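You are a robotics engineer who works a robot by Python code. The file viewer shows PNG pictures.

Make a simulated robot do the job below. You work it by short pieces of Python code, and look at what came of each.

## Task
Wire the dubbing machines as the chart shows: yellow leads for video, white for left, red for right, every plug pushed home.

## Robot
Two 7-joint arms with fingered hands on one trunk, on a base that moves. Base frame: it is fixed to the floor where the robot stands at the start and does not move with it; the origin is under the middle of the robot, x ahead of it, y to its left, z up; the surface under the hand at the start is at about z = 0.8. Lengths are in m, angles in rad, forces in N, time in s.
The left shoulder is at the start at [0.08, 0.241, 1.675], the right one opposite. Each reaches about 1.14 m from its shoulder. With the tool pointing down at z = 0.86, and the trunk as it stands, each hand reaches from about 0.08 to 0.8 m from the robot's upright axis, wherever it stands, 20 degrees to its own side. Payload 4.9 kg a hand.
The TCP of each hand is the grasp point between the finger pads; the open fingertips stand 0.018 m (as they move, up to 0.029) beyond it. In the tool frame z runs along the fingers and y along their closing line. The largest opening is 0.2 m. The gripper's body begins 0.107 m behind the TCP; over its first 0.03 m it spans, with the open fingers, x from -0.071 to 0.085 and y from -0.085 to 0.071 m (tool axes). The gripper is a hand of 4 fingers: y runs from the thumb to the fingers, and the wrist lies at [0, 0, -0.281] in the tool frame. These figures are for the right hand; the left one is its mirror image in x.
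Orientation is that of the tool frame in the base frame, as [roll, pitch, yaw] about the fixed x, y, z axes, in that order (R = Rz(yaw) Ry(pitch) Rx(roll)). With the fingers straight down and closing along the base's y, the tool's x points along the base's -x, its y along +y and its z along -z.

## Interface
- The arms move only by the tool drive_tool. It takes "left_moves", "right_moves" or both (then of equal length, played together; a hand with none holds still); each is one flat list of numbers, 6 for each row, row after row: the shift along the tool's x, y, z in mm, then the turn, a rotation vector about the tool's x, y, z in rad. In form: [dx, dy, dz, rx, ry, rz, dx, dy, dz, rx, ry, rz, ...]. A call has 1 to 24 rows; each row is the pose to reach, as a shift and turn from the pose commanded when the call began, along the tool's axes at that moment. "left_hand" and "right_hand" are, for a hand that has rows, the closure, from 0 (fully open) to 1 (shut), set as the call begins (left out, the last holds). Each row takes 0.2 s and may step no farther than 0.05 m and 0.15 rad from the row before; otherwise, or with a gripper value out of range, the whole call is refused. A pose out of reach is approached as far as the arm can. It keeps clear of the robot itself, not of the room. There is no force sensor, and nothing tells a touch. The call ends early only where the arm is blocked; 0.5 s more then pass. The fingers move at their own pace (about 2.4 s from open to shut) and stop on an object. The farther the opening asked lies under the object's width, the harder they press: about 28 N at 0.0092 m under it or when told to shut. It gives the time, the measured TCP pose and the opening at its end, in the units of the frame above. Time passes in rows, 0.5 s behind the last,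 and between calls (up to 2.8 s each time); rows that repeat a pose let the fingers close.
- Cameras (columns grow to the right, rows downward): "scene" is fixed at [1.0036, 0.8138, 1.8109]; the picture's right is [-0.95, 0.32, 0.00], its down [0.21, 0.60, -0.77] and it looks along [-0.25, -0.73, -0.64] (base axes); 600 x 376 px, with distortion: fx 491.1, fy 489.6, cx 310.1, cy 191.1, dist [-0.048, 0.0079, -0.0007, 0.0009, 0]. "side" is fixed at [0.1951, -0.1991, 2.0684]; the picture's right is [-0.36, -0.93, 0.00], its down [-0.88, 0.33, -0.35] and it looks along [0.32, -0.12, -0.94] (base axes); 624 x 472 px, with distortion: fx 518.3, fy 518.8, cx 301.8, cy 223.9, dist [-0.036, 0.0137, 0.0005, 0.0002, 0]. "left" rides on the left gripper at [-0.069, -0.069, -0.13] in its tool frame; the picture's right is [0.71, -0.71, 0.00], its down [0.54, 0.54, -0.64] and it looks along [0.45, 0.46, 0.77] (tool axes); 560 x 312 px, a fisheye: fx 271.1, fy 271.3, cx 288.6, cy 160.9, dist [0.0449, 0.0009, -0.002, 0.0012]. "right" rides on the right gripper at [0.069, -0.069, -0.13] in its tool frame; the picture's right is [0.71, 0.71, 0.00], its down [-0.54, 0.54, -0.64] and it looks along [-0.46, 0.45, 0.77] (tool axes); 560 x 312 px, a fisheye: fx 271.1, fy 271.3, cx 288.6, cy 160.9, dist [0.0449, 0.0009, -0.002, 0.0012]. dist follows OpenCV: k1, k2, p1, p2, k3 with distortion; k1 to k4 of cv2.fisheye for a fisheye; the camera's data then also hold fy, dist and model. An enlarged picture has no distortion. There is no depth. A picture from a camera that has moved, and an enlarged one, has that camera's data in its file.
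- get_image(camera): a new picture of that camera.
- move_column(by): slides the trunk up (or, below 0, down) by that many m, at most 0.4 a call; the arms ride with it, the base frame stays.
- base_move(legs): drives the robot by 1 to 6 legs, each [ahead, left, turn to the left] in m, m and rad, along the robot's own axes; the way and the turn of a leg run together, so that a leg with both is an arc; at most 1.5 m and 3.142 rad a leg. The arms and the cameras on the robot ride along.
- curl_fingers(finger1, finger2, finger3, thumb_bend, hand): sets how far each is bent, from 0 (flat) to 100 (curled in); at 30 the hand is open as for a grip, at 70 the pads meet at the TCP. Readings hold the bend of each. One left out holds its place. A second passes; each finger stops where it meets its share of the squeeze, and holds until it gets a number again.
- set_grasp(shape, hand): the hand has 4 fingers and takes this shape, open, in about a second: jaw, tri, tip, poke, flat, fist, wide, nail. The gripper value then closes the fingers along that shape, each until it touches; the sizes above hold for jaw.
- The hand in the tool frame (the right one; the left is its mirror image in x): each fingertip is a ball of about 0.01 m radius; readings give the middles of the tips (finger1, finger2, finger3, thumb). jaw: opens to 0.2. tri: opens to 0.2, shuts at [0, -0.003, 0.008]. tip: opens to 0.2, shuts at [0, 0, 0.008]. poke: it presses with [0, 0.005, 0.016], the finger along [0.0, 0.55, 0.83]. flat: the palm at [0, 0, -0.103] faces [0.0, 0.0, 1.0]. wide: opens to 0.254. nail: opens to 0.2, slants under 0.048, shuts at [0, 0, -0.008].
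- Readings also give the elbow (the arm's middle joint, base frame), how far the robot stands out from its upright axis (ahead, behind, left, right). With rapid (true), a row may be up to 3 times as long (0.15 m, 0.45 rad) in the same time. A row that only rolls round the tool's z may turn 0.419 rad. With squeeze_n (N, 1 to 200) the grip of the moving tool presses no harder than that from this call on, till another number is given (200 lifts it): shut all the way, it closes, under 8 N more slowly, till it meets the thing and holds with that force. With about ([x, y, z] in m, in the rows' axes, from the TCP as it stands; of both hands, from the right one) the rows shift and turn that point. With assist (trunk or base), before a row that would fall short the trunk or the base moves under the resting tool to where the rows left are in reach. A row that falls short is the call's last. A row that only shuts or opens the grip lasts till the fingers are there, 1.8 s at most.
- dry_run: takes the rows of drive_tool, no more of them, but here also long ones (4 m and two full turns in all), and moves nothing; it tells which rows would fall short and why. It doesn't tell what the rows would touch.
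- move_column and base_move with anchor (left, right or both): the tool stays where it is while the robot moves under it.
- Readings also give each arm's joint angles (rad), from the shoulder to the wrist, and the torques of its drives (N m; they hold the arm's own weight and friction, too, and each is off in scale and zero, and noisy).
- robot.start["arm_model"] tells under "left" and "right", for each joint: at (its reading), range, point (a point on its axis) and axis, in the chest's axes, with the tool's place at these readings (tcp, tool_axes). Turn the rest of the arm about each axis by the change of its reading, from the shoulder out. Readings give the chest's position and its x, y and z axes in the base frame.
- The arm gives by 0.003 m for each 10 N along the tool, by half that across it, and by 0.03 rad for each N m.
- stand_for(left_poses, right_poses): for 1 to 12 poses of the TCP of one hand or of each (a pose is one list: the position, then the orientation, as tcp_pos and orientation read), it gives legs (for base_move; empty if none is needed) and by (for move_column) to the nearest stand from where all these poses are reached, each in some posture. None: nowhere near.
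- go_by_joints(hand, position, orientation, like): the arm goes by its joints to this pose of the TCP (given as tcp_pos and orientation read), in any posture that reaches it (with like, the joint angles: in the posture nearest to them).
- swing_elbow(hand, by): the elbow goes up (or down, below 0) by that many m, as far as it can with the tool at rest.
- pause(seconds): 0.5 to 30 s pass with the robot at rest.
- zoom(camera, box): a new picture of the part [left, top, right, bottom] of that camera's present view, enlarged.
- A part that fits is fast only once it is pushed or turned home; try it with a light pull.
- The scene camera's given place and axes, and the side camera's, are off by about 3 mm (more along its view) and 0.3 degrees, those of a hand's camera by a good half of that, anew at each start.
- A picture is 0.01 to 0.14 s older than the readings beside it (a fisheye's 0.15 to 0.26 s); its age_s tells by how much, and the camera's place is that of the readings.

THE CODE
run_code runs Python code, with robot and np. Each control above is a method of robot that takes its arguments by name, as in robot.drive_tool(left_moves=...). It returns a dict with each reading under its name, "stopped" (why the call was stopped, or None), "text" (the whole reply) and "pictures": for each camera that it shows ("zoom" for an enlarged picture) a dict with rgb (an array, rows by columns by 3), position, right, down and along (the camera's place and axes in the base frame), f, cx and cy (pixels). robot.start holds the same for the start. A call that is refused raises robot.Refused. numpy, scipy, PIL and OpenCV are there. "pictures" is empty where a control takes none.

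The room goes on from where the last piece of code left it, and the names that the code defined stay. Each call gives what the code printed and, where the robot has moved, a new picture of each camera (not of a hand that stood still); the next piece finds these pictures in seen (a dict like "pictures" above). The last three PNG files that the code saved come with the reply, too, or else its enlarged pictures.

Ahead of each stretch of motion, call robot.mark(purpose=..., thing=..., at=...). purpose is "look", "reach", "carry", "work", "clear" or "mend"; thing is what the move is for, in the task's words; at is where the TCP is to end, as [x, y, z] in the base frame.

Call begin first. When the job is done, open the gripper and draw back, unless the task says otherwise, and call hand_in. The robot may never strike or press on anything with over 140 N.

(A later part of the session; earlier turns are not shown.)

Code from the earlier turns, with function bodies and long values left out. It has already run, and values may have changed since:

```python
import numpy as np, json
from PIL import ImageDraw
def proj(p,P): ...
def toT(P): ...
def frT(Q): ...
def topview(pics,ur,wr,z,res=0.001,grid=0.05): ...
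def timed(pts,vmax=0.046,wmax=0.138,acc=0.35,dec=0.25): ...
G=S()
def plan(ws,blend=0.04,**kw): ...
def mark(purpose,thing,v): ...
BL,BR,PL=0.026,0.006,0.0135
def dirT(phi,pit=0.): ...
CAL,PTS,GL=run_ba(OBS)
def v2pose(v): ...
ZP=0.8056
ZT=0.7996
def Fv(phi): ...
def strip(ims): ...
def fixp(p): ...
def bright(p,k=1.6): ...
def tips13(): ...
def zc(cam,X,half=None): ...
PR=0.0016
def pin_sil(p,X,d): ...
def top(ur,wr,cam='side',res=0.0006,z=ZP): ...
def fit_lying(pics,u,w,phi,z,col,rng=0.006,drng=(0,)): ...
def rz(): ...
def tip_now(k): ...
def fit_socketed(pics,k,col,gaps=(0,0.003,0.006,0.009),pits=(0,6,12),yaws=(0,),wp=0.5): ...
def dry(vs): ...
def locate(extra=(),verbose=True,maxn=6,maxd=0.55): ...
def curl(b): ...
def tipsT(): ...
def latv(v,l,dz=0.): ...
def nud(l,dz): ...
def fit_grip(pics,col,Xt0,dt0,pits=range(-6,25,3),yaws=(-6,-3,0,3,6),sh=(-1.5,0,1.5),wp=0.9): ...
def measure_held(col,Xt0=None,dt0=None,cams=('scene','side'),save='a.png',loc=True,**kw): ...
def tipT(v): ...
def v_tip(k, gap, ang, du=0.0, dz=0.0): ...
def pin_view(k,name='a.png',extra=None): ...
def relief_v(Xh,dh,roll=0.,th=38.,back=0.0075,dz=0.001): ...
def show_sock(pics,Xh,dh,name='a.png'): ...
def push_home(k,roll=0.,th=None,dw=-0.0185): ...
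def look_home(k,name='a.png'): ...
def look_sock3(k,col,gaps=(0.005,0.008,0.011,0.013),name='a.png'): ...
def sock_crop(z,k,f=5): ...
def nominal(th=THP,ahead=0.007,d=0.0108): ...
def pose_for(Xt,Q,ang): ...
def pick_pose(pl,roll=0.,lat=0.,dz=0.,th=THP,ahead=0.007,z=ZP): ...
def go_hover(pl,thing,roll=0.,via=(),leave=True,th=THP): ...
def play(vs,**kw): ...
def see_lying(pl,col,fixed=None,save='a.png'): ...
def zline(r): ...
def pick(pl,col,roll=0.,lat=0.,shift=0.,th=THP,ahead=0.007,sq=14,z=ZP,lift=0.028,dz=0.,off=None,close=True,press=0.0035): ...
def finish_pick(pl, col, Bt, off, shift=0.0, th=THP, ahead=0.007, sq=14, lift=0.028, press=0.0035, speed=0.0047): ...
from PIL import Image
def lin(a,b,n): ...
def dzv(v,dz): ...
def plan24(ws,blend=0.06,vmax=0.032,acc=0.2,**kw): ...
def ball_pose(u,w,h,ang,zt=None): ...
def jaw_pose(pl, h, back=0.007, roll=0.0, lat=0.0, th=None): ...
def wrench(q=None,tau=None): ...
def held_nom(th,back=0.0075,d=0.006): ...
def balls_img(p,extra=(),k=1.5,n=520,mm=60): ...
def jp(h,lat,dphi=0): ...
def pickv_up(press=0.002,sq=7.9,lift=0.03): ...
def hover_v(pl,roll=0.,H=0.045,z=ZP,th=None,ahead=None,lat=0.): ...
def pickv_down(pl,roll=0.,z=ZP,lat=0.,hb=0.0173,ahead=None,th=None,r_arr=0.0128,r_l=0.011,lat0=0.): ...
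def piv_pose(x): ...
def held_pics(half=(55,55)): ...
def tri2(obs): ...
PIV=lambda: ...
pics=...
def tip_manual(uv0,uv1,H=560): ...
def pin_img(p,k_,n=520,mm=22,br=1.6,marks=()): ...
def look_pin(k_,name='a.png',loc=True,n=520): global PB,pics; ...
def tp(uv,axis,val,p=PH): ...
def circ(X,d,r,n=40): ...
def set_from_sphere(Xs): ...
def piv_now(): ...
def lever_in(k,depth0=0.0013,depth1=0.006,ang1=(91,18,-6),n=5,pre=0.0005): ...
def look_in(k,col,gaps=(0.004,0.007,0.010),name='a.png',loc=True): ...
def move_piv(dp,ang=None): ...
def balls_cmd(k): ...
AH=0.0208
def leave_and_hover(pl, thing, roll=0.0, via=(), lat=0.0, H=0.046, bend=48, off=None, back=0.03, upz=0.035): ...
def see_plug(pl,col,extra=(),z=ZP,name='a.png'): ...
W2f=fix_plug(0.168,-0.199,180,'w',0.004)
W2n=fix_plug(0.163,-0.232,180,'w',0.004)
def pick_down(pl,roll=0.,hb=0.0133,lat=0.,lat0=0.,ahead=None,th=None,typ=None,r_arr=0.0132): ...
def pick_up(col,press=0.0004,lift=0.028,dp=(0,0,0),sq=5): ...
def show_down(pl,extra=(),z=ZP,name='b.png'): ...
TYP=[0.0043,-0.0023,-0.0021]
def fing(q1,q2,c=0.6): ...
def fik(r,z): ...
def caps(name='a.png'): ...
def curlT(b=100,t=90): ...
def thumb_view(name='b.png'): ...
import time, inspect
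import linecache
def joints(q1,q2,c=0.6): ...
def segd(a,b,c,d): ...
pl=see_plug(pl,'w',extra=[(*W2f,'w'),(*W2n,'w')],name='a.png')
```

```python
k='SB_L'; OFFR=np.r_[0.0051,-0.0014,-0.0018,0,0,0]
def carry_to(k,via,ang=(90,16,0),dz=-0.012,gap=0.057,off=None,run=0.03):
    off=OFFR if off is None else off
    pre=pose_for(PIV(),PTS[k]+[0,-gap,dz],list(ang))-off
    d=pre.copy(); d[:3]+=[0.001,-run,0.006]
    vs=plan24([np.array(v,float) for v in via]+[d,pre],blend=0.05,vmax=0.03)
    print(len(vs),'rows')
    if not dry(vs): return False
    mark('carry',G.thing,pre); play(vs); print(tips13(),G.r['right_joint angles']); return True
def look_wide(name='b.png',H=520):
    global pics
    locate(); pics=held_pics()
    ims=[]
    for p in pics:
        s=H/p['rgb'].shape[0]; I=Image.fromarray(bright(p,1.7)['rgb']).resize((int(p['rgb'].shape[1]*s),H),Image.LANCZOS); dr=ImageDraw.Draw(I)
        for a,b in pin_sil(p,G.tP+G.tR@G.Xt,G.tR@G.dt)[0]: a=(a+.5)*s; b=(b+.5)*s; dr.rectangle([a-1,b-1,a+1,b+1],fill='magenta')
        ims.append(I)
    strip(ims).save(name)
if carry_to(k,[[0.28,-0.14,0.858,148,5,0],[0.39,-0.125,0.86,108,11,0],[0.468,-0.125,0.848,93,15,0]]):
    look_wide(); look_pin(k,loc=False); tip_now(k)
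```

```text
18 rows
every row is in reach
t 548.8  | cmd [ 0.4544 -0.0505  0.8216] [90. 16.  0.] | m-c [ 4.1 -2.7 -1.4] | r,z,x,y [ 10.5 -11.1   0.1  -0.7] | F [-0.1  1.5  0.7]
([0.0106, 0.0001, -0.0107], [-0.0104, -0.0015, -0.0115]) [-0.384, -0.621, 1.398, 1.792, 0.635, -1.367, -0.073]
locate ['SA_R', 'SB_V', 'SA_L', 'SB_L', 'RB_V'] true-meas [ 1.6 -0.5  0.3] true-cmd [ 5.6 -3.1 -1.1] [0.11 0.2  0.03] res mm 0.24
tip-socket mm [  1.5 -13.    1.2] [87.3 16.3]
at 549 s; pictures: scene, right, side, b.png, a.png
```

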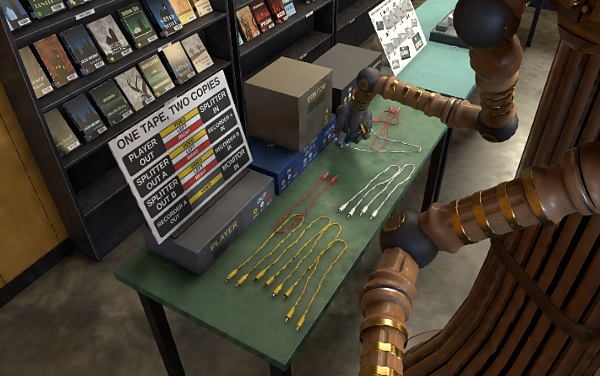

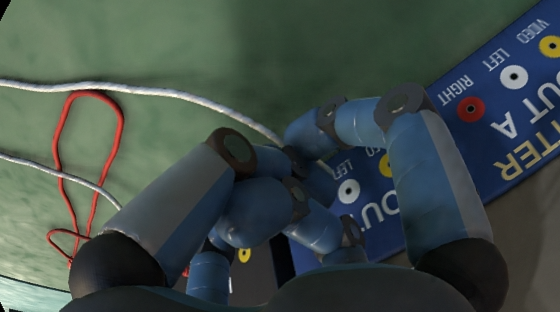

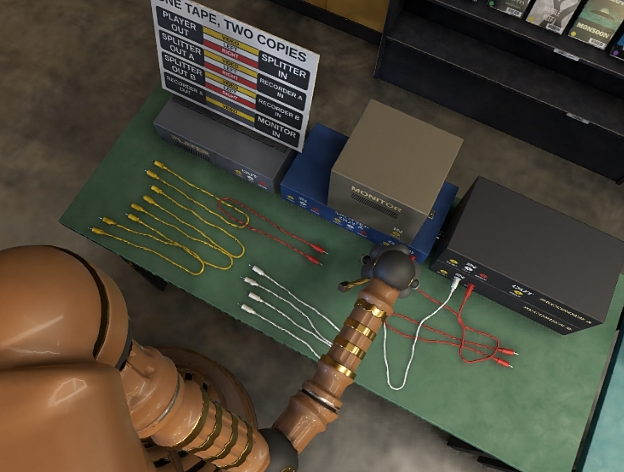

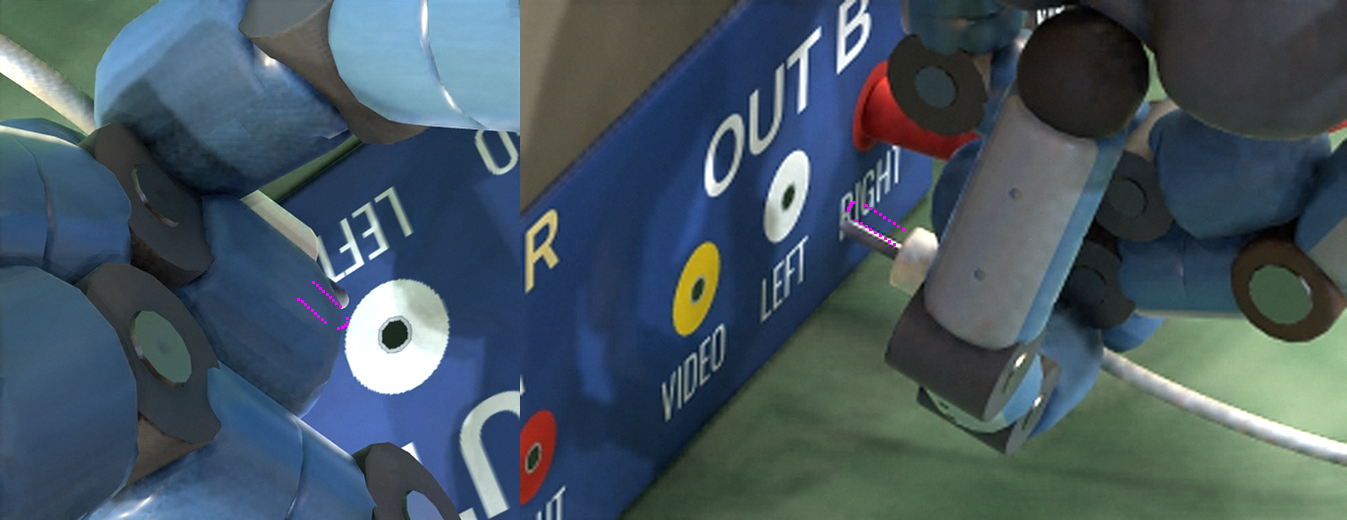

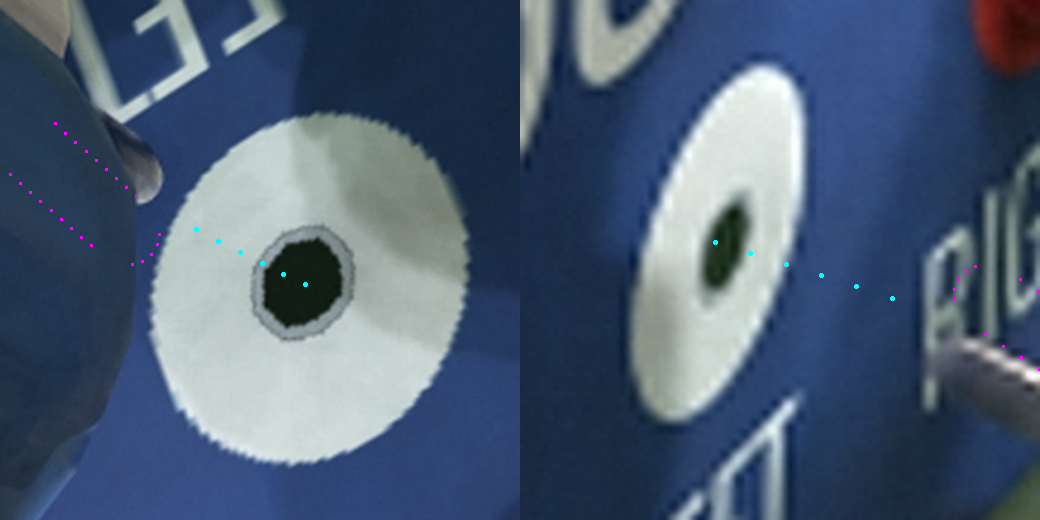

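```python
def click(uv0,uv1,n=520):
    # clicks on the middle of the pin's round end in the two halves of look_pin's picture
    obs=[(p,np.array(uv,float)/b[1]+np.array(b[0][:2])-0.5) for p,b,uv in zip(pics,PB,(uv0,(uv1[0]-n,uv1[1])))]
    Xs,rs=tri2(obs); print('res mm',np.round(rs,2)); set_from_sphere(Xs); G.e_s=toT(Xs)-PTS[k]; return Xs
def sphere_cmd(v):
    P,R=v2pose(v+G.off); return toT(P+R@(G.Xt+G.dt*(BL/2+PL-PR)))-PTS[k]
def sphere_to(e,ang=None):
    ang=G.c[3:] if ang is None else np.array(ang,float)
    v=np.r_[G.c[:3],ang]; v[:3]+=np.array(e)-sphere_cmd(v); return v
print(BL,PL,PR,BR)
Xs=click((134,174),(957,368))
G.off=G.t-G.c; print(np.round(sphere_cmd(G.c)*1000,1))
v=sphere_to([0,-0.0052,0.0],[90,15,-4]); print(np.round(v,4))
mark('carry',G.thing,v); play(plan([v],vmax=0.008,wmax=0.08))
look_pin(k); tip_now(k)
```

```text
0.026 0.0135 0.0016 0.006
res mm [-0.02 -0.35 -0.01 -0.31]
sphere-socket [  0.3 -13.6  -2.7] slide,pitch,yaw [-0.4 -5.5  0.2] world [90.3 10.7]
[  0.3 -13.6  -2.7]
[ 0.4549 -0.0423  0.8251 90.     15.     -4.    ]
t 549.9  | cmd [ 0.4549 -0.0423  0.8251] [90. 15. -4.] | m-c [ 4.5 -2.6 -0.6] | r,z,x,y [ 10.7 -11.2  -0.5  -2.9] | F [-1.2  4.1  1.1]
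locate ['SA_R', 'SB_V', 'SA_L', 'SB_L'] true-meas [ 0.9 -1.2 -1.2] true-cmd [ 5.4 -3.8 -1.9] [-0.36 -0.08  0.25] res mm 0.32
tip-socket mm [ 0.2 -4.3 -0.7] [90.5  9.4]
at 550 s; pictures: scene, right, side, a.png
```

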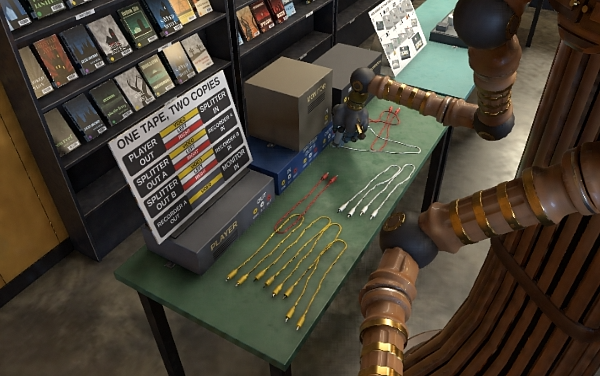

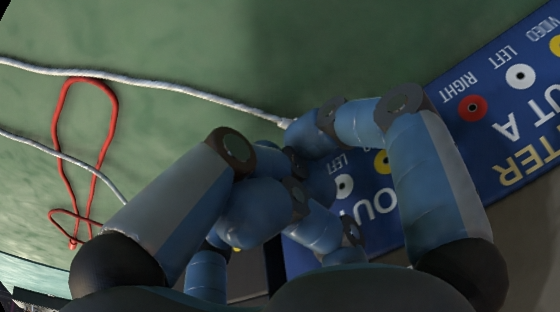

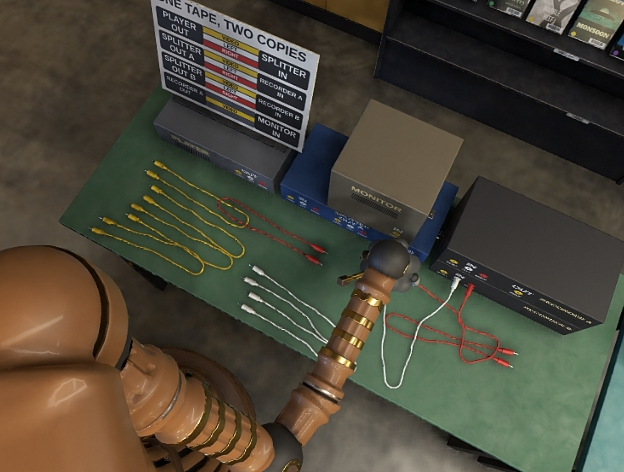

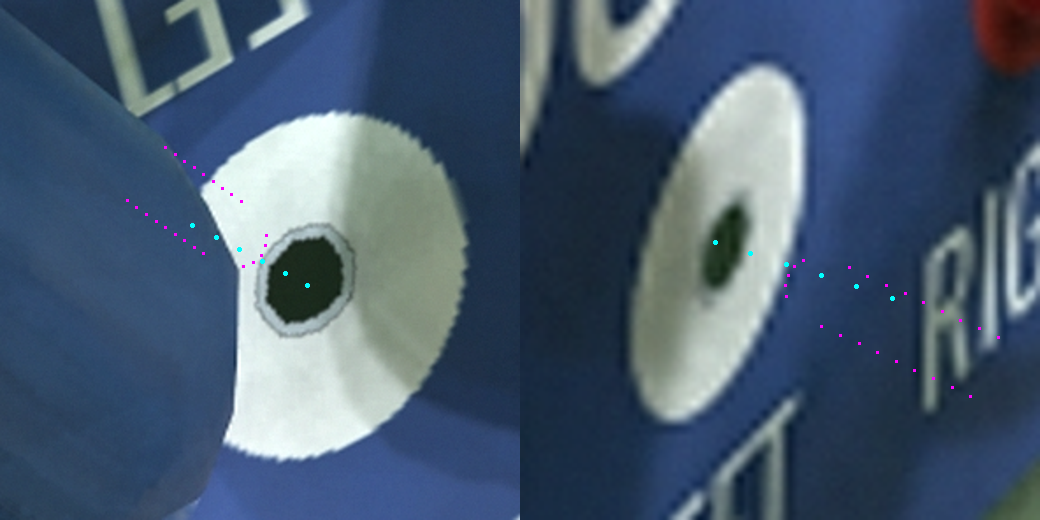

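```python
print(G.r['right_fingertips'])
a=G.c.copy(); a[1]-=0.012; a[2]+=0.004; b=G.c.copy(); b[:3]+=[0,-0.04,0.035]; b[5]=0
mark('mend',G.thing,b); play(plan([a,b],blend=0.008,vmax=0.015,wmax=0.1)); print(G.r['right_fingertips'])
locate()
X=frT([0.4595,-0.04,ZP]); p=fixp(zc('right',X,(70,70))); z=zc('scene',X,(30,18.8))
strip([Image.fromarray(bright(q,1.7)['rgb']).resize((int(q['rgb'].shape[1]*520/q['rgb'].shape[0]),520),Image.LANCZOS) for q in (p,z)]).save('a.png')
for w_ in (-0.03,-0.04,-0.05):
    print(fit_lying([p,z],0.4595,w_,90,ZP,'w',0.008))
```

```text
[[0.0102, 0.0007, -0.011], [-0.0007, -0.0234, -0.07], [-0.0112, -0.0065, -0.0113], [0.0004, 0.0227, -0.0269]]
t 551.8  | cmd [ 0.4549 -0.0823  0.8601] [90. 15.  0.] | m-c [ 4.5 -1.7 -0.7] | r,z,x,y [ 10.2 -11.6  -0.3  -1.4] | F [-0.1 -0.3 -0.5]
[[0.0099, 0.0005, -0.012], [0.0005, -0.0226, -0.0702], [-0.0105, -0.0032, -0.0111], [-0.0004, 0.0243, -0.028]]
locate ['SA_R', 'SA_L', 'SB_L', 'SA_V'] true-meas [ 1.6  0.2 -0.5] true-cmd [ 6.2 -1.6 -1.3] [ 0.14 -0.02 -0.36] res mm 0.09
(array([  0.4546,  -0.0284, 107.6108]), 0.22223524749279022)
(array([ 0.4567, -0.0383, 84.1728]), 0.06040782108902931)
(array([ 0.4568, -0.044 , 89.7164]), 0.05976010113954544)
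at 552 s; pictures: scene, right, side, a.png
```

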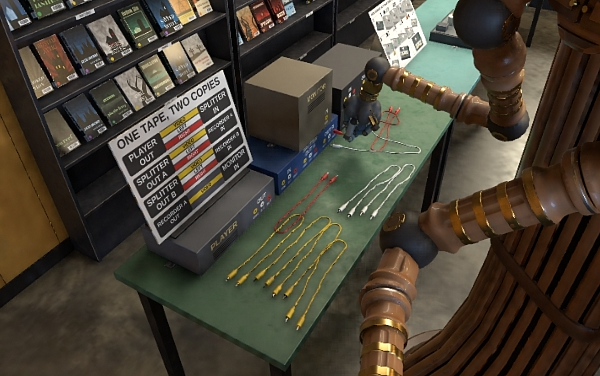

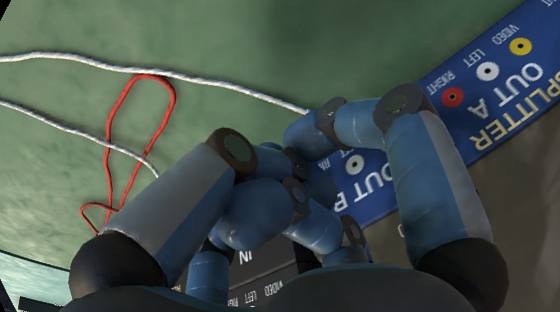

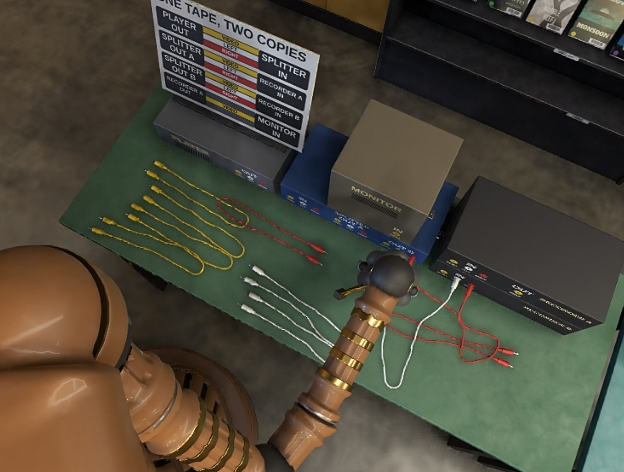

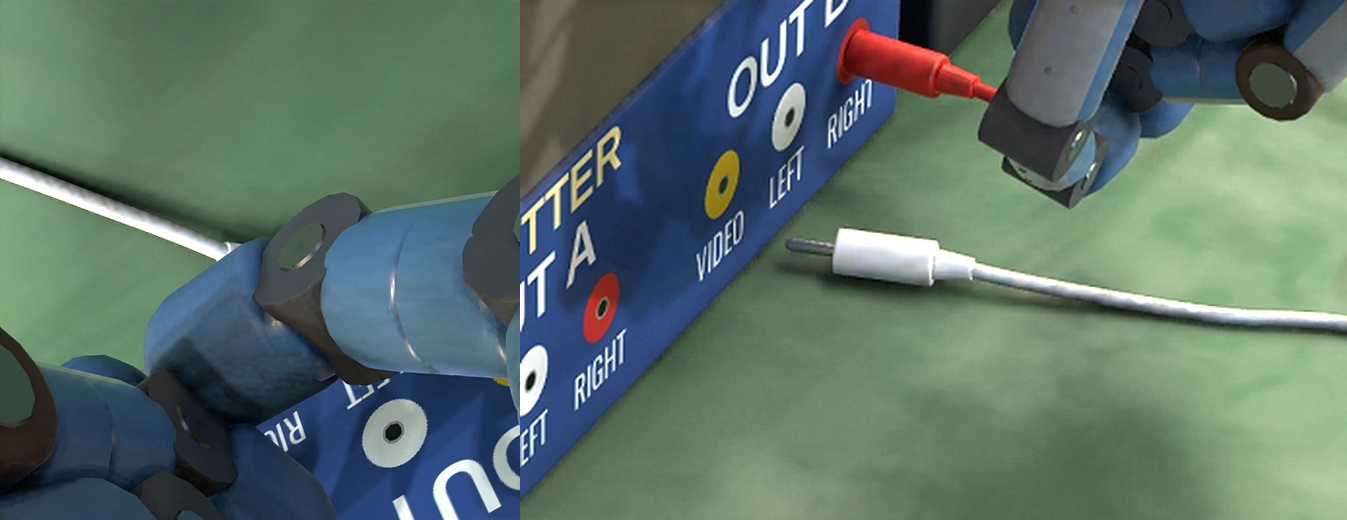

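```python
cp_=np.array([0.468,-0.082]); PHI=80
def virt(pt,phi): return np.r_[np.array(pt)+Fv(phi)[:2]*AH,phi]
plc=virt(cp_,PHI)
h=hover_v(plc,0,H=0.046)-OFFR; print(np.round(h,4))
mark('mend',G.thing,h)
play([G.c+(h-G.c)*0.1],squeeze_n=200); curl(46)
play(plan([h],vmax=0.02,wmax=0.1)); print(G.r['right_fingertips'])
locate()
X=frT([0.462,-0.06,ZP]); p=fixp(zc('right',X,(80,80))); z=zc('scene',X,(30,18.8))
topview(bright(p,1.5),0.803,(0.42,0.54),(-0.15,0.0),res=0.00025).save('a.png') if False else None
strip([Image.fromarray(bright(q,1.7)['rgb']).resize((int(q['rgb'].shape[1]*520/q['rgb'].shape[0]),520),Image.LANCZOS) for q in (p,z)]).save('a.png')
```

```text
[ 0.463  -0.0803  0.8381 80.      2.      0.    ]
t 552.5  | cmd [ 0.4557 -0.0821  0.8579] [89.  13.7  0. ] | m-c [ 3.9 -1.8 -1.1] | r,z,x,y [  9.5 -11.4   0.4  -0.9] | F [ 0.4  0.3 -0.2]
curl 46 t 553.8  | cmd [ 0.4557 -0.0821  0.8579] [89.  13.7  0. ] | m-c [ 3.9 -1.9 -0.8] | r,z,x,y [52.1  8.7 -0.2 -0.1] | F [ 0.2  0.1 -0.4]
t 555.4  | cmd [ 0.463  -0.0803  0.8381] [80.  2.  0.] | m-c [ 3.7 -1.1 -1.8] | r,z,x,y [70.   8.  -0.1  0.1] | F [ 0.4  0.2 -0.7]
[[0.0698, -0.0001, 0.0079], [0.0004, -0.0251, -0.0705], [-0.0701, 0.0003, 0.008], [0.0002, 0.0215, -0.0221]]
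locate ['SB_V', 'SA_L', 'SB_L', 'RB_V'] true-meas [ 0.7 -0.3  1. ] true-cmd [ 4.4 -1.3 -0.8] [0.25 0.26 0.11] res mm 0.22
at 555 s; pictures: scene, right, side, a.png
```

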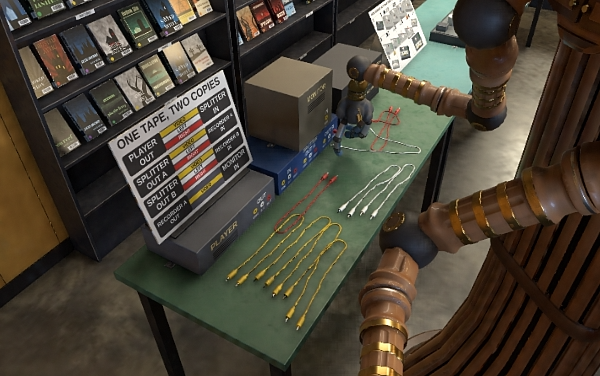

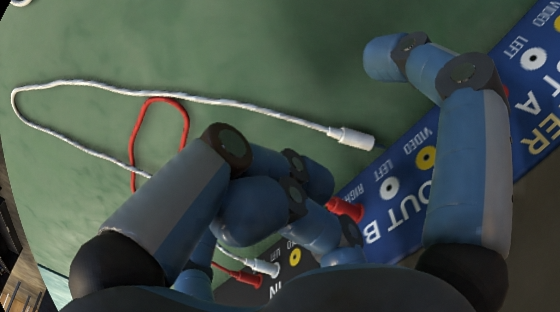

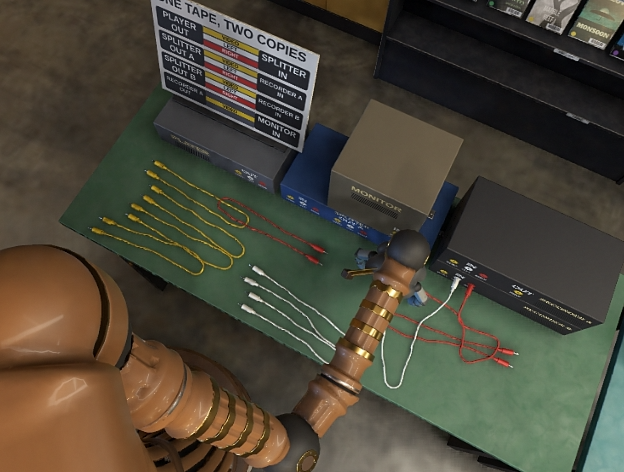

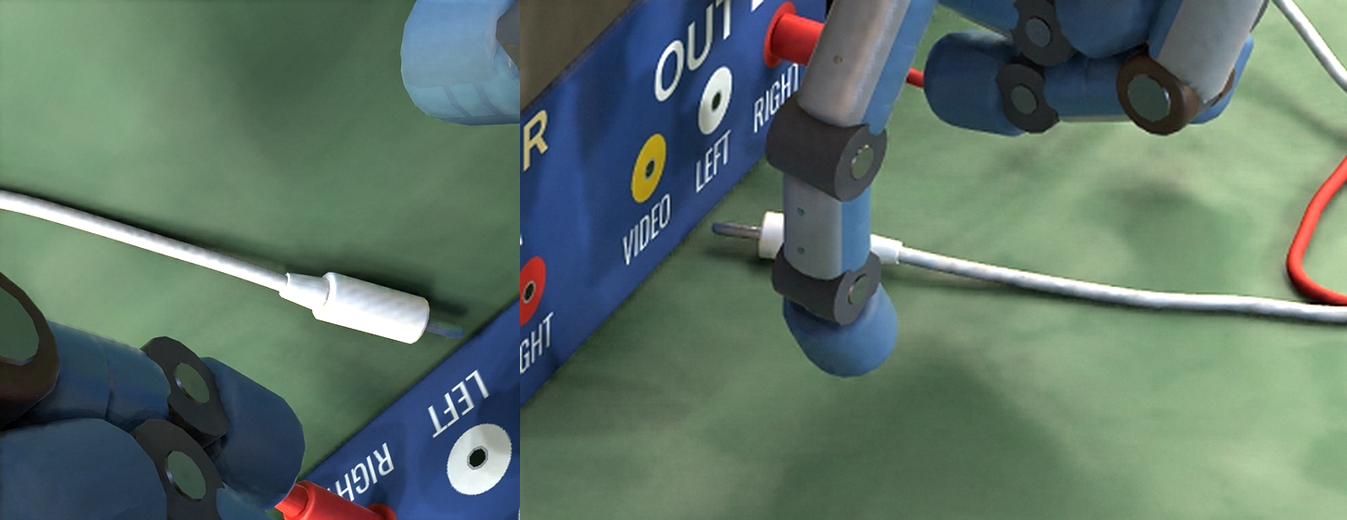

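```python
def cord_at(pics_,w,ur,col='w',zr=(0.001,0.012)):
    us=np.arange(*ur,0.0002); zs=np.arange(*zr,0.0002); U,Z=np.meshgrid(us,zs); P=frT(np.stack([U,np.full_like(U,w),Z+ZT],-1).reshape(-1,3)); m=np.ones(len(P),bool)
    for q in pics_:
        uv=np.round(proj(q,P)).astype(int); im=q['rgb'].astype(float); H,W_=im.shape[:2]; c=im[np.clip(uv[:,1],0,H-1),np.clip(uv[:,0],0,W_-1)]
        m&=(c[:,0]>0.88*c[:,1])&(c.sum(1)>150)
    return np.round([U.ravel()[m].mean(),w,Z.ravel()[m].mean(),m.sum()],4)
X=frT([0.468,-0.075,ZP]); p=fixp(zc('right',X,(60,60))); z=zc('scene',X,(25,15.7))
for w_ in (-0.06,-0.07,-0.08,-0.09,-0.1): print(cord_at([p,z],w_,(0.45,0.49)))
print(fit_lying([p],0.4546,-0.0284,107.6,ZP,'w',0.004))
topview([bright(p,1.5)],(0.42,0.54),(-0.13,0.0),0.803,res=0.00025,grid=0.01).save('a.png')
```

```text
[  0.4631  -0.06     0.0053 934.    ]
[  0.4658  -0.07     0.0049 837.    ]
[  0.4687  -0.08     0.0043 740.    ]
[  0.4715  -0.09     0.0042 703.    ]
[  0.4741  -0.1      0.0041 680.    ]
(array([  0.4542,  -0.0278, 106.5203]), 0.3263653814792633)
at 555 s; pictures: a.png
```

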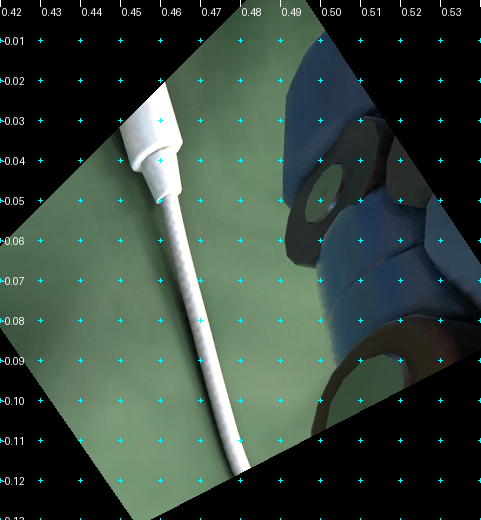

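```python
plc=virt([0.4692,-0.082],84)
pick_down(plc,roll=0.,hb=0.0102,typ=[0.0048,-0.0015,-0.0015]); G.thing='white lead, second plug'
locate(); print('balls',[np.round(t*1000,1) for t in tipsT()],G.r['right_fingertips'])
z=zc('scene',frT([0.469,-0.08,ZP]),(25,15.7)); Image.fromarray(bright(z,1.7)['rgb']).save('a.png')
```

```text
t 556.0  | cmd [ 0.4647 -0.0803  0.8344] [84.  2.  0.] | m-c [ 4.7 -1.1  0.7] | r,z,x,y [70.   8.  -0.1  0.1] | F [ 0.2 -0.3 -0. ]
curl 100 t 557.3  | cmd [ 0.4647 -0.0803  0.8344] [84.  2.  0.] | m-c [ 4.4 -1.2  0.7] | r,z,x,y [52.   6.2 -0.4 -0.3] | F [ 0.1  0.  -0.4]
t 559.0  | cmd [ 0.4647 -0.0803  0.8204] [84.  2.  0.] | m-c [ 3.8 -2.1 -0.7] | r,z,x,y [26.6 -2.6  0.1  0. ] | F [ 0.3 -0.3  0.6]
t 562.7  | cmd [ 0.4647 -0.0803  0.8012] [84.  2.  0.] | m-c [ 4.1 -1.1 -0.6] | r,z,x,y [ 10.  -10.1  -0.4   0. ] | F [ 0.  -0.2  0.2]
locate ['SA_R', 'SB_L'] true-meas [ 0.7 -0.5 -1.2] true-cmd [ 4.8 -1.6 -1.8] [ 0.26 -0.04  0.26] res mm 0.07
balls [array([460. , -81.3,  10.2]), array([479.9, -83. ,   9.5])] [[0.0095, -0.0001, -0.0104], [-0.0002, -0.0208, -0.071], [-0.0104, 0.0002, -0.0098], [-0.0001, 0.0237, -0.0239]]
at 563 s; pictures: scene, right, side, a.png
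```

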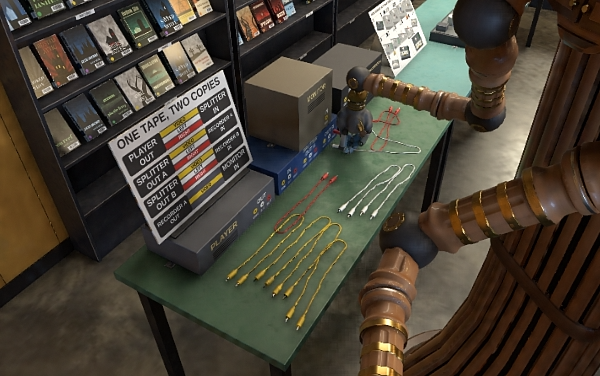

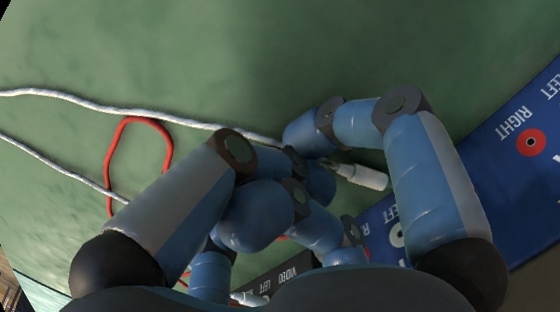

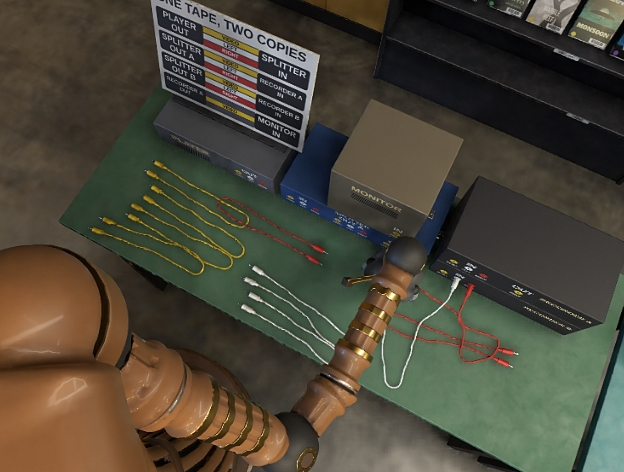

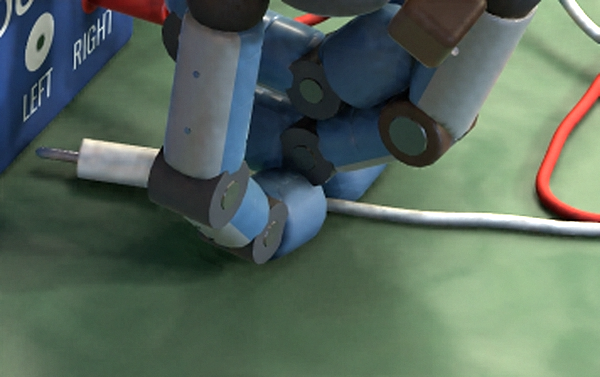

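```python
c0=G.c.copy(); a=dzv(c0,0.016); b=a.copy(); b[:3]+=[-0.016,-0.056,0.002]
mark('mend',G.thing,b)
play([dzv(c0,0.001)],squeeze_n=5); curl(100)
play(plan([a,b],blend=0.008,vmax=0.012)); print(tips13())
z=zc('scene',frT([0.45,-0.1,ZP]),(30,18.8)); Image.fromarray(bright(z,1.7)['rgb']).save('a.png')
```

```text
t 563.5  | cmd [ 0.4647 -0.0803  0.8022] [84.  2.  0.] | m-c [ 4.6 -0.6 -2.7] | r,z,x,y [ 10.  -11.2   0.1   0. ] | F [ 0.3 -0.1 -0.1]
curl 100 t 564.5  | cmd [ 0.4647 -0.0803  0.8022] [84.  2.  0.] | m-c [ 4.6 -0.6 -2.7] | r,z,x,y [  8.8 -12.    0.5   0.1] | F [0.2 0.  0.2]
t 567.3  | cmd [ 0.4487 -0.1363  0.8192] [84.  2.  0.] | m-c [ 3.3 -1.6 -1.3] | r,z,x,y [  8.8 -12.    0.5   0.1] | F [-0.1 -0.3  0. ]
([0.0093, 0.0004, -0.0119], [-0.0083, -0.0003, -0.0121])
at 567 s; pictures: scene, right, side, a.png
```

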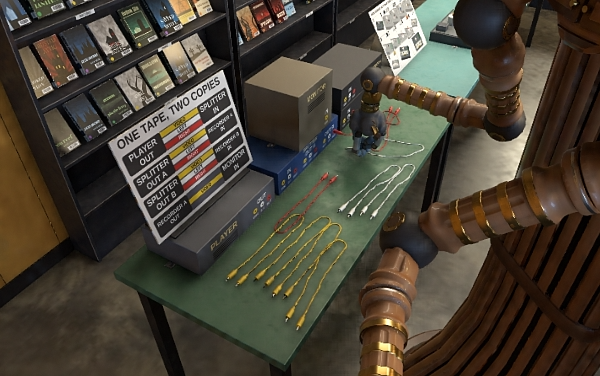

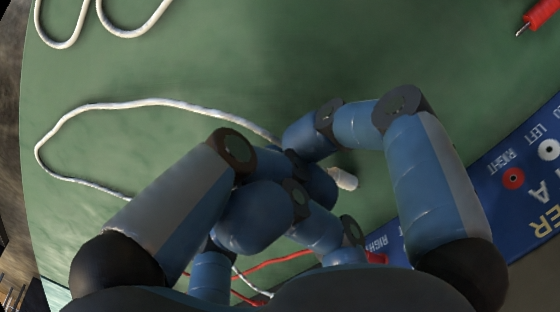

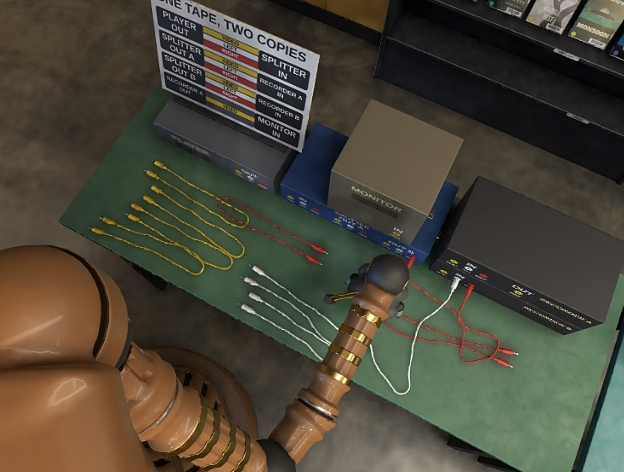

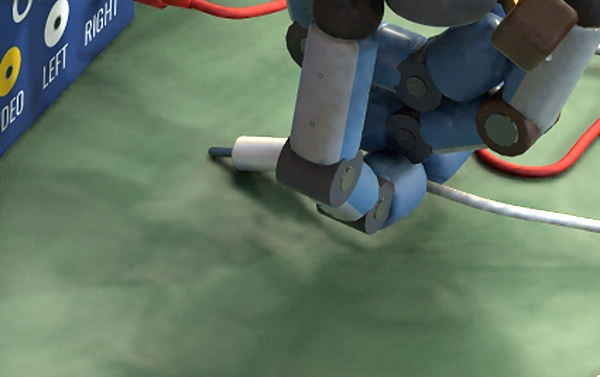

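```python
a=G.c.copy(); a[:3]+=[0,0.002,0.009]
play([a],squeeze_n=200); curl(46)
pl=np.array([0.445,-0.084,100.])
h=hover_v(pl,0,H=0.046)-OFFR; h[3]=93; mark('reach',G.thing,h); play(plan([h],vmax=0.02,wmax=0.1)); print(G.r['right_fingertips'])
locate(); X=frT([pl[0],pl[1],ZP]); p=fixp(zc('right',X,(45,45)))
best=max((fit_lying([p],pl[0]+du,pl[1]+dw,ph,ZP,'w',0.006) for du in (-0.005,0.005) for dw in (-0.005,0.005) for ph in (95,108)),key=lambda t:t[1]); print(best)
pl=see_plug(best[0],'w')
```

```text
t 568.0  | cmd [ 0.4487 -0.1343  0.8282] [84.  2.  0.] | m-c [ 5.7 -1.6 -1.5] | r,z,x,y [  8.8 -12.    0.5   0.1] | F [-0.  -0.4  0.6]
curl 46 t 569.2  | cmd [ 0.4487 -0.1343  0.8282] [84.  2.  0.] | m-c [ 5.8 -1.5 -1.5] | r,z,x,y [46.4  8.   0.6 -0.2] | F [ 0.1 -0.   0.2]
t 570.6  | cmd [ 0.4435 -0.1028  0.8381] [93.  2.  0.] | m-c [ 6.2 -2.2 -1.8] | r,z,x,y [69.8  8.4  0.3 -0.1] | F [ 0.   0.  -0.5]
[[0.07, 0.0003, 0.0086], [-0.0005, -0.0244, -0.0708], [-0.0695, -0.0005, 0.0082], [-0.0001, 0.0225, -0.0238]]
locate ['SB_V', 'SA_L', 'SB_L', 'SA_V', 'RB_V'] true-meas [-0.8 -0.2 -0.1] true-cmd [ 5.4 -2.4 -1.9] [-0.04  0.03  0.03] res mm 0.19
(array([ 0.4467, -0.0752, 98.6738]), 0.5013921856880188)
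locate ['SB_V', 'SA_L', 'SB_L', 'SA_V', 'RB_V'] true-meas [-0.8 -0.2 -0. ] true-cmd [ 5.4 -2.4 -1.9] [-0.04  0.03  0.03] res mm 0.2
hand cam [ 0.4467 -0.0753 98.5582] 0.53 vs given [ 0.  -0.1 -0.1]
two cams [ 0.4466 -0.0754  0.8058] [98.6 -0. ] [(np.float32(0.52), np.float32(0.41)), (np.float32(0.1), np.float32(0.42))]
at 571 s; pictures: scene, right, side, a.png
```

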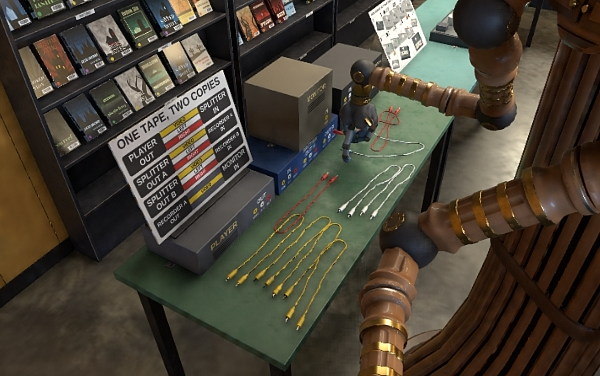

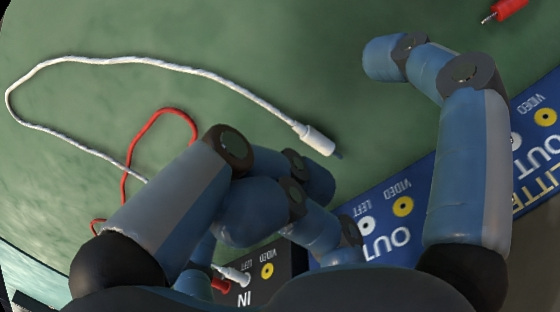

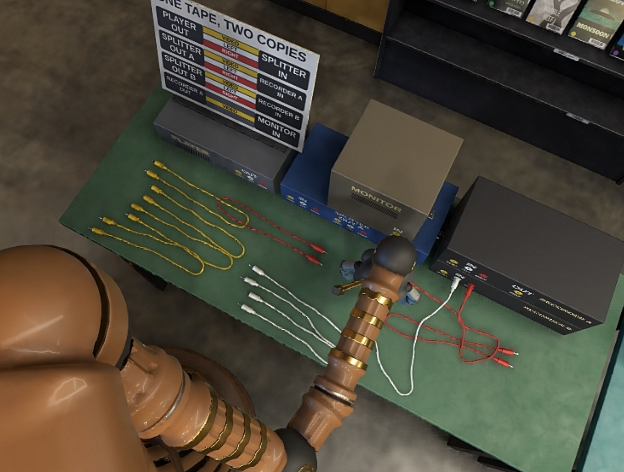

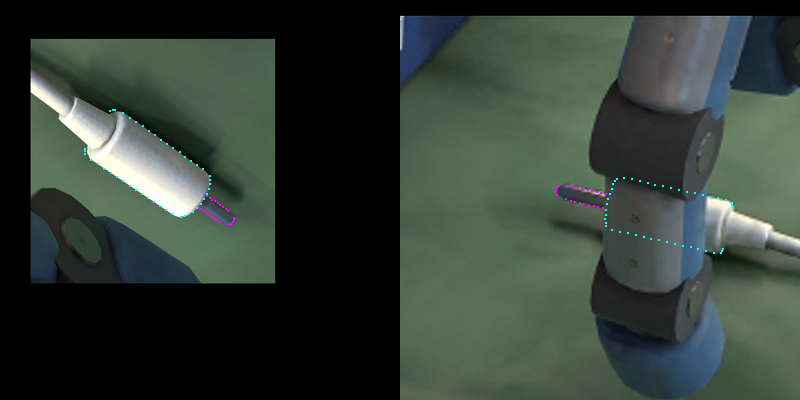

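```python
def pick(pl,col,roll=0.,hb=0.0126,lat0=0.,typ=None,extra=(),lift=0.026,dp=(0,0,0),want=0.0130):
    pick_down(pl,roll=roll,hb=hb,lat0=lat0,typ=TYP if typ is None else typ)
    locate(extra=extra); b=np.mean(tipsT(),0); rf=G.tR.T@(frT([pl[0],pl[1],ZP])-dirT(pl[2])*0.013-G.tP)
    fin=b[2]+(rz()[1]+0.0108); press=float(np.clip(fin-want,-0.0005,0.002))
    print('balls z %.1f final %.1f press %.1f rear face'%(b[2]*1000,fin*1000,press*1000),np.round(rf*1000,1))
    if rz()[0]>0.0145 or not(0.0055<rf[1]<0.0105): print('STOP'); show_down(pl); return False
    P_=dzv(G.c,-press); play([P_],squeeze_n=5); curl(100)
    Lf=dzv(P_,lift); Lf[:3]+=dp; mark('carry',G.thing,Lf)
    play([P_+(Lf-P_)*x for x in (0.1,0.3,0.55,0.8,1)]); print(G.r['right_fingertips'])
    G.xm=rz()[2]; G.zp=rz()[1]+0.0075
    G.x=np.array([-0.4,-5,0,0,0]); G.Xt,G.dt=piv_pose(G.x)
    return rz()[0]>0.0098
def carry_to(k,via,ang=(90,16,0),dz=-0.006,gap=0.059,off=None,run=0.025,rise=0.008):
    off=OFFR if off is None else off
    pre=pose_for(PIV(),PTS[k]+[0,-gap,dz],list(ang))-off
    d=pre.copy(); d[:3]+=[0.001,-run,rise]
    vs=plan24([np.array(v,float) for v in via]+([d] if run else [])+[pre],blend=0.05 if len(via) else 0.01,vmax=0.03 if len(via) else 0.012,wmax=0.1 if not len(via) else 0.14)
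    print(len(vs),'rows')
    if not dry(vs): return False
    mark('carry',G.thing,pre); play(vs); print(tips13(),G.r['right_joint angles']); return True
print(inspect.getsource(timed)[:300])
OFFR=np.r_[0.0053,-0.0022,-0.0016,0,0,0]
if pick(pl,'w',typ=[0.005,-0.0017,-0.0016],lift=0.032):
    if carry_to(k,[],ang=(90,16,-14),dz=-0.005,run=0.015,rise=0.005):
        look_wide(); look_pin(k,loc=False); tip_now(k)
else: look_wide()
```

```text
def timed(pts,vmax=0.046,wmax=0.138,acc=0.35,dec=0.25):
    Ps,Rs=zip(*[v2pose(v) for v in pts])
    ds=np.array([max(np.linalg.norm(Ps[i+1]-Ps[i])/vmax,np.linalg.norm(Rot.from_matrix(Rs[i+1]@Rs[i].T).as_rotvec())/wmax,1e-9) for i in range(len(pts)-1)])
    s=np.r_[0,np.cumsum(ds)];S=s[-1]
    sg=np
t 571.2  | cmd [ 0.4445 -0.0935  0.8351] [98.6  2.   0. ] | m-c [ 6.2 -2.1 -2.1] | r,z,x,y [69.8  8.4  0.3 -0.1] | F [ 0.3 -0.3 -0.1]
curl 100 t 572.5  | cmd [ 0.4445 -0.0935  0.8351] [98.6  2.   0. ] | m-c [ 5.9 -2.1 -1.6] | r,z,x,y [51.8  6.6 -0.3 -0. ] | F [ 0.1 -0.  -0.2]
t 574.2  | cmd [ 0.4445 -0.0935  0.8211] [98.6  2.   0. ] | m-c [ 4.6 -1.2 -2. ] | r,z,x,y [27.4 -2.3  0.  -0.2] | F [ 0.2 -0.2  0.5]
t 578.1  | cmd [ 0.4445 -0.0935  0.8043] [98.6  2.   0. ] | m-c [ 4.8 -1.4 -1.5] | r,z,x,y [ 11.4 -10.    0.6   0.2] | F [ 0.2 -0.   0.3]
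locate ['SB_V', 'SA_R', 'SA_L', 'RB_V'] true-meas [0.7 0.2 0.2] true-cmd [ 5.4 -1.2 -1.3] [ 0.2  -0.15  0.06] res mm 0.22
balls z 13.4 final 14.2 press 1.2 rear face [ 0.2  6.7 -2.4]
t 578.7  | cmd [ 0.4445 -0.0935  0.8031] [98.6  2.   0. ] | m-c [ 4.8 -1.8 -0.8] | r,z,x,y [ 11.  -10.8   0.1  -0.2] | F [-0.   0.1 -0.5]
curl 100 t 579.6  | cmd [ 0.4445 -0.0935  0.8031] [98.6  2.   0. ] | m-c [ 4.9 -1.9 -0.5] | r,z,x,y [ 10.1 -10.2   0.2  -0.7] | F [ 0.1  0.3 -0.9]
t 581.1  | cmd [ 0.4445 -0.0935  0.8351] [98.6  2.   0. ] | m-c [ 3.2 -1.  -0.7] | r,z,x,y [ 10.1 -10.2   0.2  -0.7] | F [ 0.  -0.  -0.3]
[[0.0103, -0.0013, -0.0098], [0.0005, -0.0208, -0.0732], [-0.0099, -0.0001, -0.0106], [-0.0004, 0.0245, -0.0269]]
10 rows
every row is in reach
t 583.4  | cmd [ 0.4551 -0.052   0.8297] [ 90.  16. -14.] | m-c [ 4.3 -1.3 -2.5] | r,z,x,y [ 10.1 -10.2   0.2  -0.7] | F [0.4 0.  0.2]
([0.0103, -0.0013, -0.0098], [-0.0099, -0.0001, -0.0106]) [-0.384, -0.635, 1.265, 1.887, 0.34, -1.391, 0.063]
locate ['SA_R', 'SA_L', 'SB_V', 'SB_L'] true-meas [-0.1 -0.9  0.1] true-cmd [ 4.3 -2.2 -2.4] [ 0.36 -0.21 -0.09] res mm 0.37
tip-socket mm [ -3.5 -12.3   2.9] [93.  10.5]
at 583 s; pictures: scene, right, side, b.png, a.png
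```

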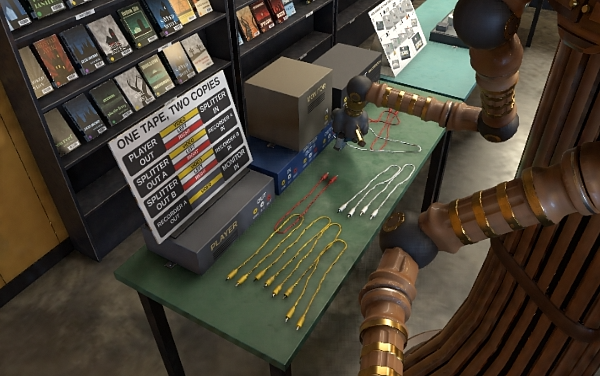

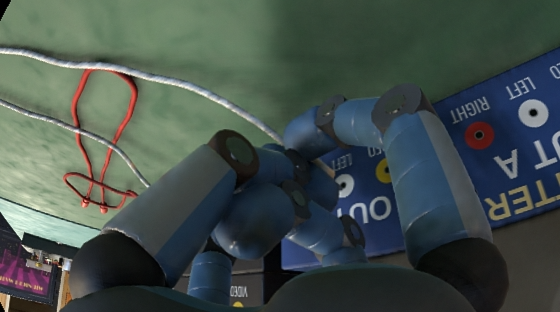

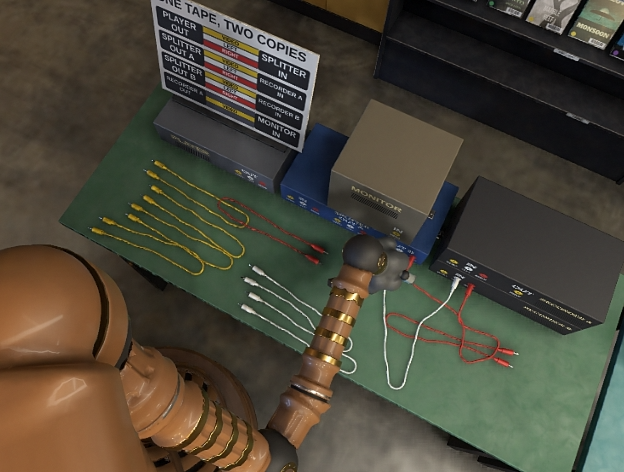

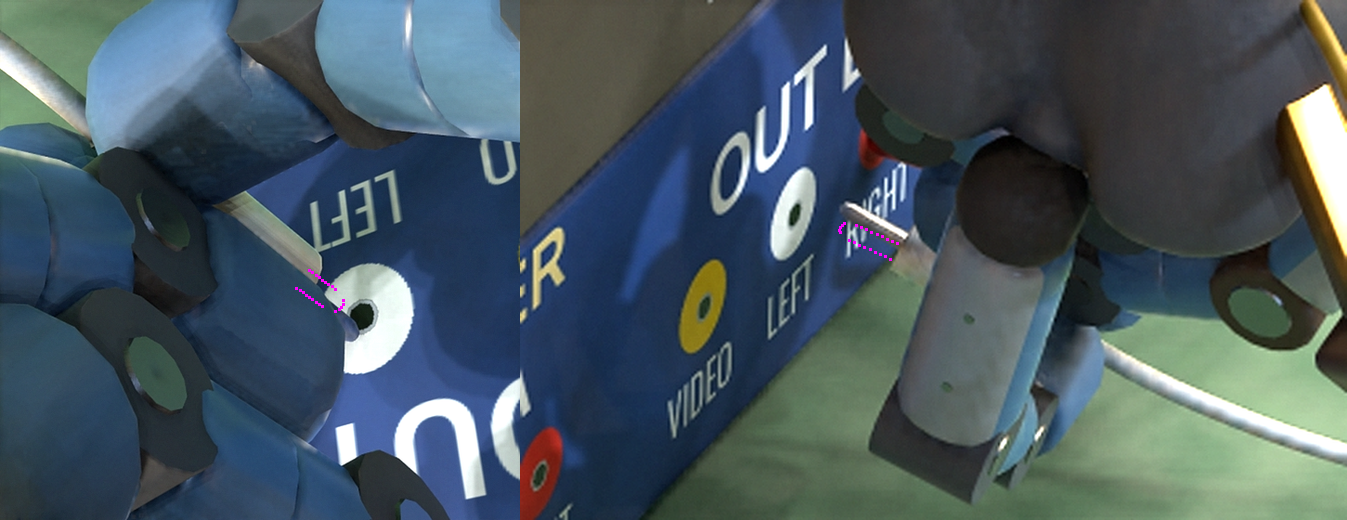

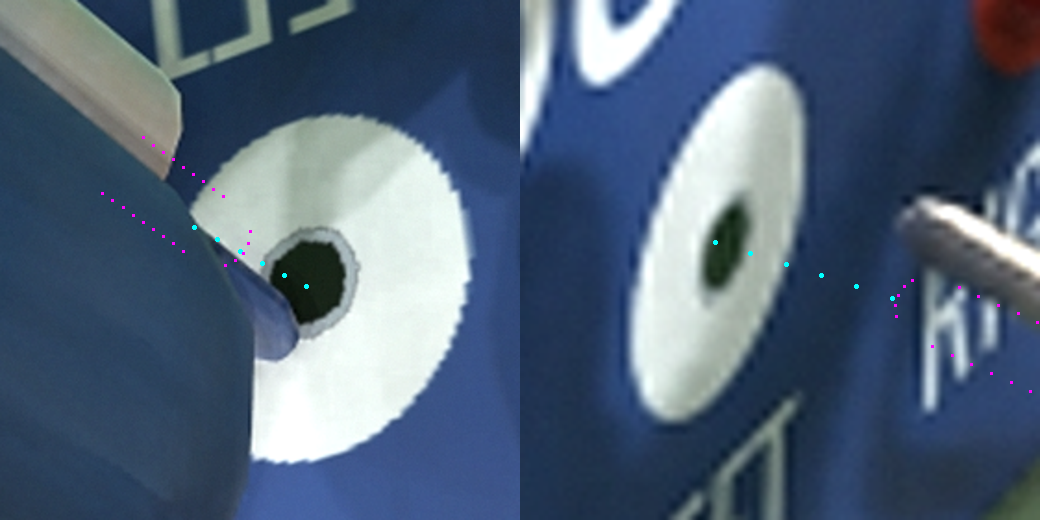

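```python
def click(uv0,uv1,h0=None,h1=None,n=520):
    # clicks on the middle of the pin's round end (and on the hole's middle) in the two halves of look_pin's picture
    obs=[]
    for i,(p,b,uv,hh) in enumerate(zip(pics,PB,(uv0,uv1),(h0,h1))):
        f=lambda a:(np.array(a,float)-[n*i,0])/b[1]+np.array(b[0][:2])-0.5
        x=f(uv)
        if hh is not None: x=x-(f(hh)-proj(p,frT(PTS[k]))[0])
        obs.append((p,x))
    Xs,rs=tri2(obs); print('res mm',np.round(rs,2)); set_from_sphere(Xs); G.e_s=toT(Xs)-PTS[k]; G.off=G.t-G.c; return Xs
Xs=click((269,331),(929,228),(310,282),(725,245))
v=sphere_to([0,-0.0045,0.0],[90,16,-17]); print(np.round(v,4),'pivot',np.round((toT(v2pose(v+G.off)[0]+v2pose(v+G.off)[1]@PIV())-PTS[k])*1000,1))
mark('carry',G.thing,v); play(plan([v],vmax=0.008,wmax=0.08))
look_pin(k); tip_now(k)
```

```text
res mm [-0.06  0.13 -0.03  0.12]
sphere-socket [ -5.6 -14.2   8.8] slide,pitch,yaw [1.  2.9 0.7] world [95.8 17.9]
[  0.4615  -0.0423   0.8212  90.      16.     -17.    ] pivot [  5.3 -49.3 -14.3]
t 584.8  | cmd [ 0.4615 -0.0423  0.8212] [ 90.  16. -17.] | m-c [ 4.  -1.3 -1.3] | r,z,x,y [ 10.1 -10.2   0.2  -0.7] | F [ 0.6  0.9 -0.3]
locate ['SA_R', 'SB_V', 'SB_L'] true-meas [-0.1  0.1  0.1] true-cmd [ 3.9 -1.2 -1.2] [0.06 0.19 0.03] res mm 0.2
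tip-socket mm [-0.4 -2.1  2. ] [96.5 18. ]
at 585 s; pictures: scene, right, side, a.png
```

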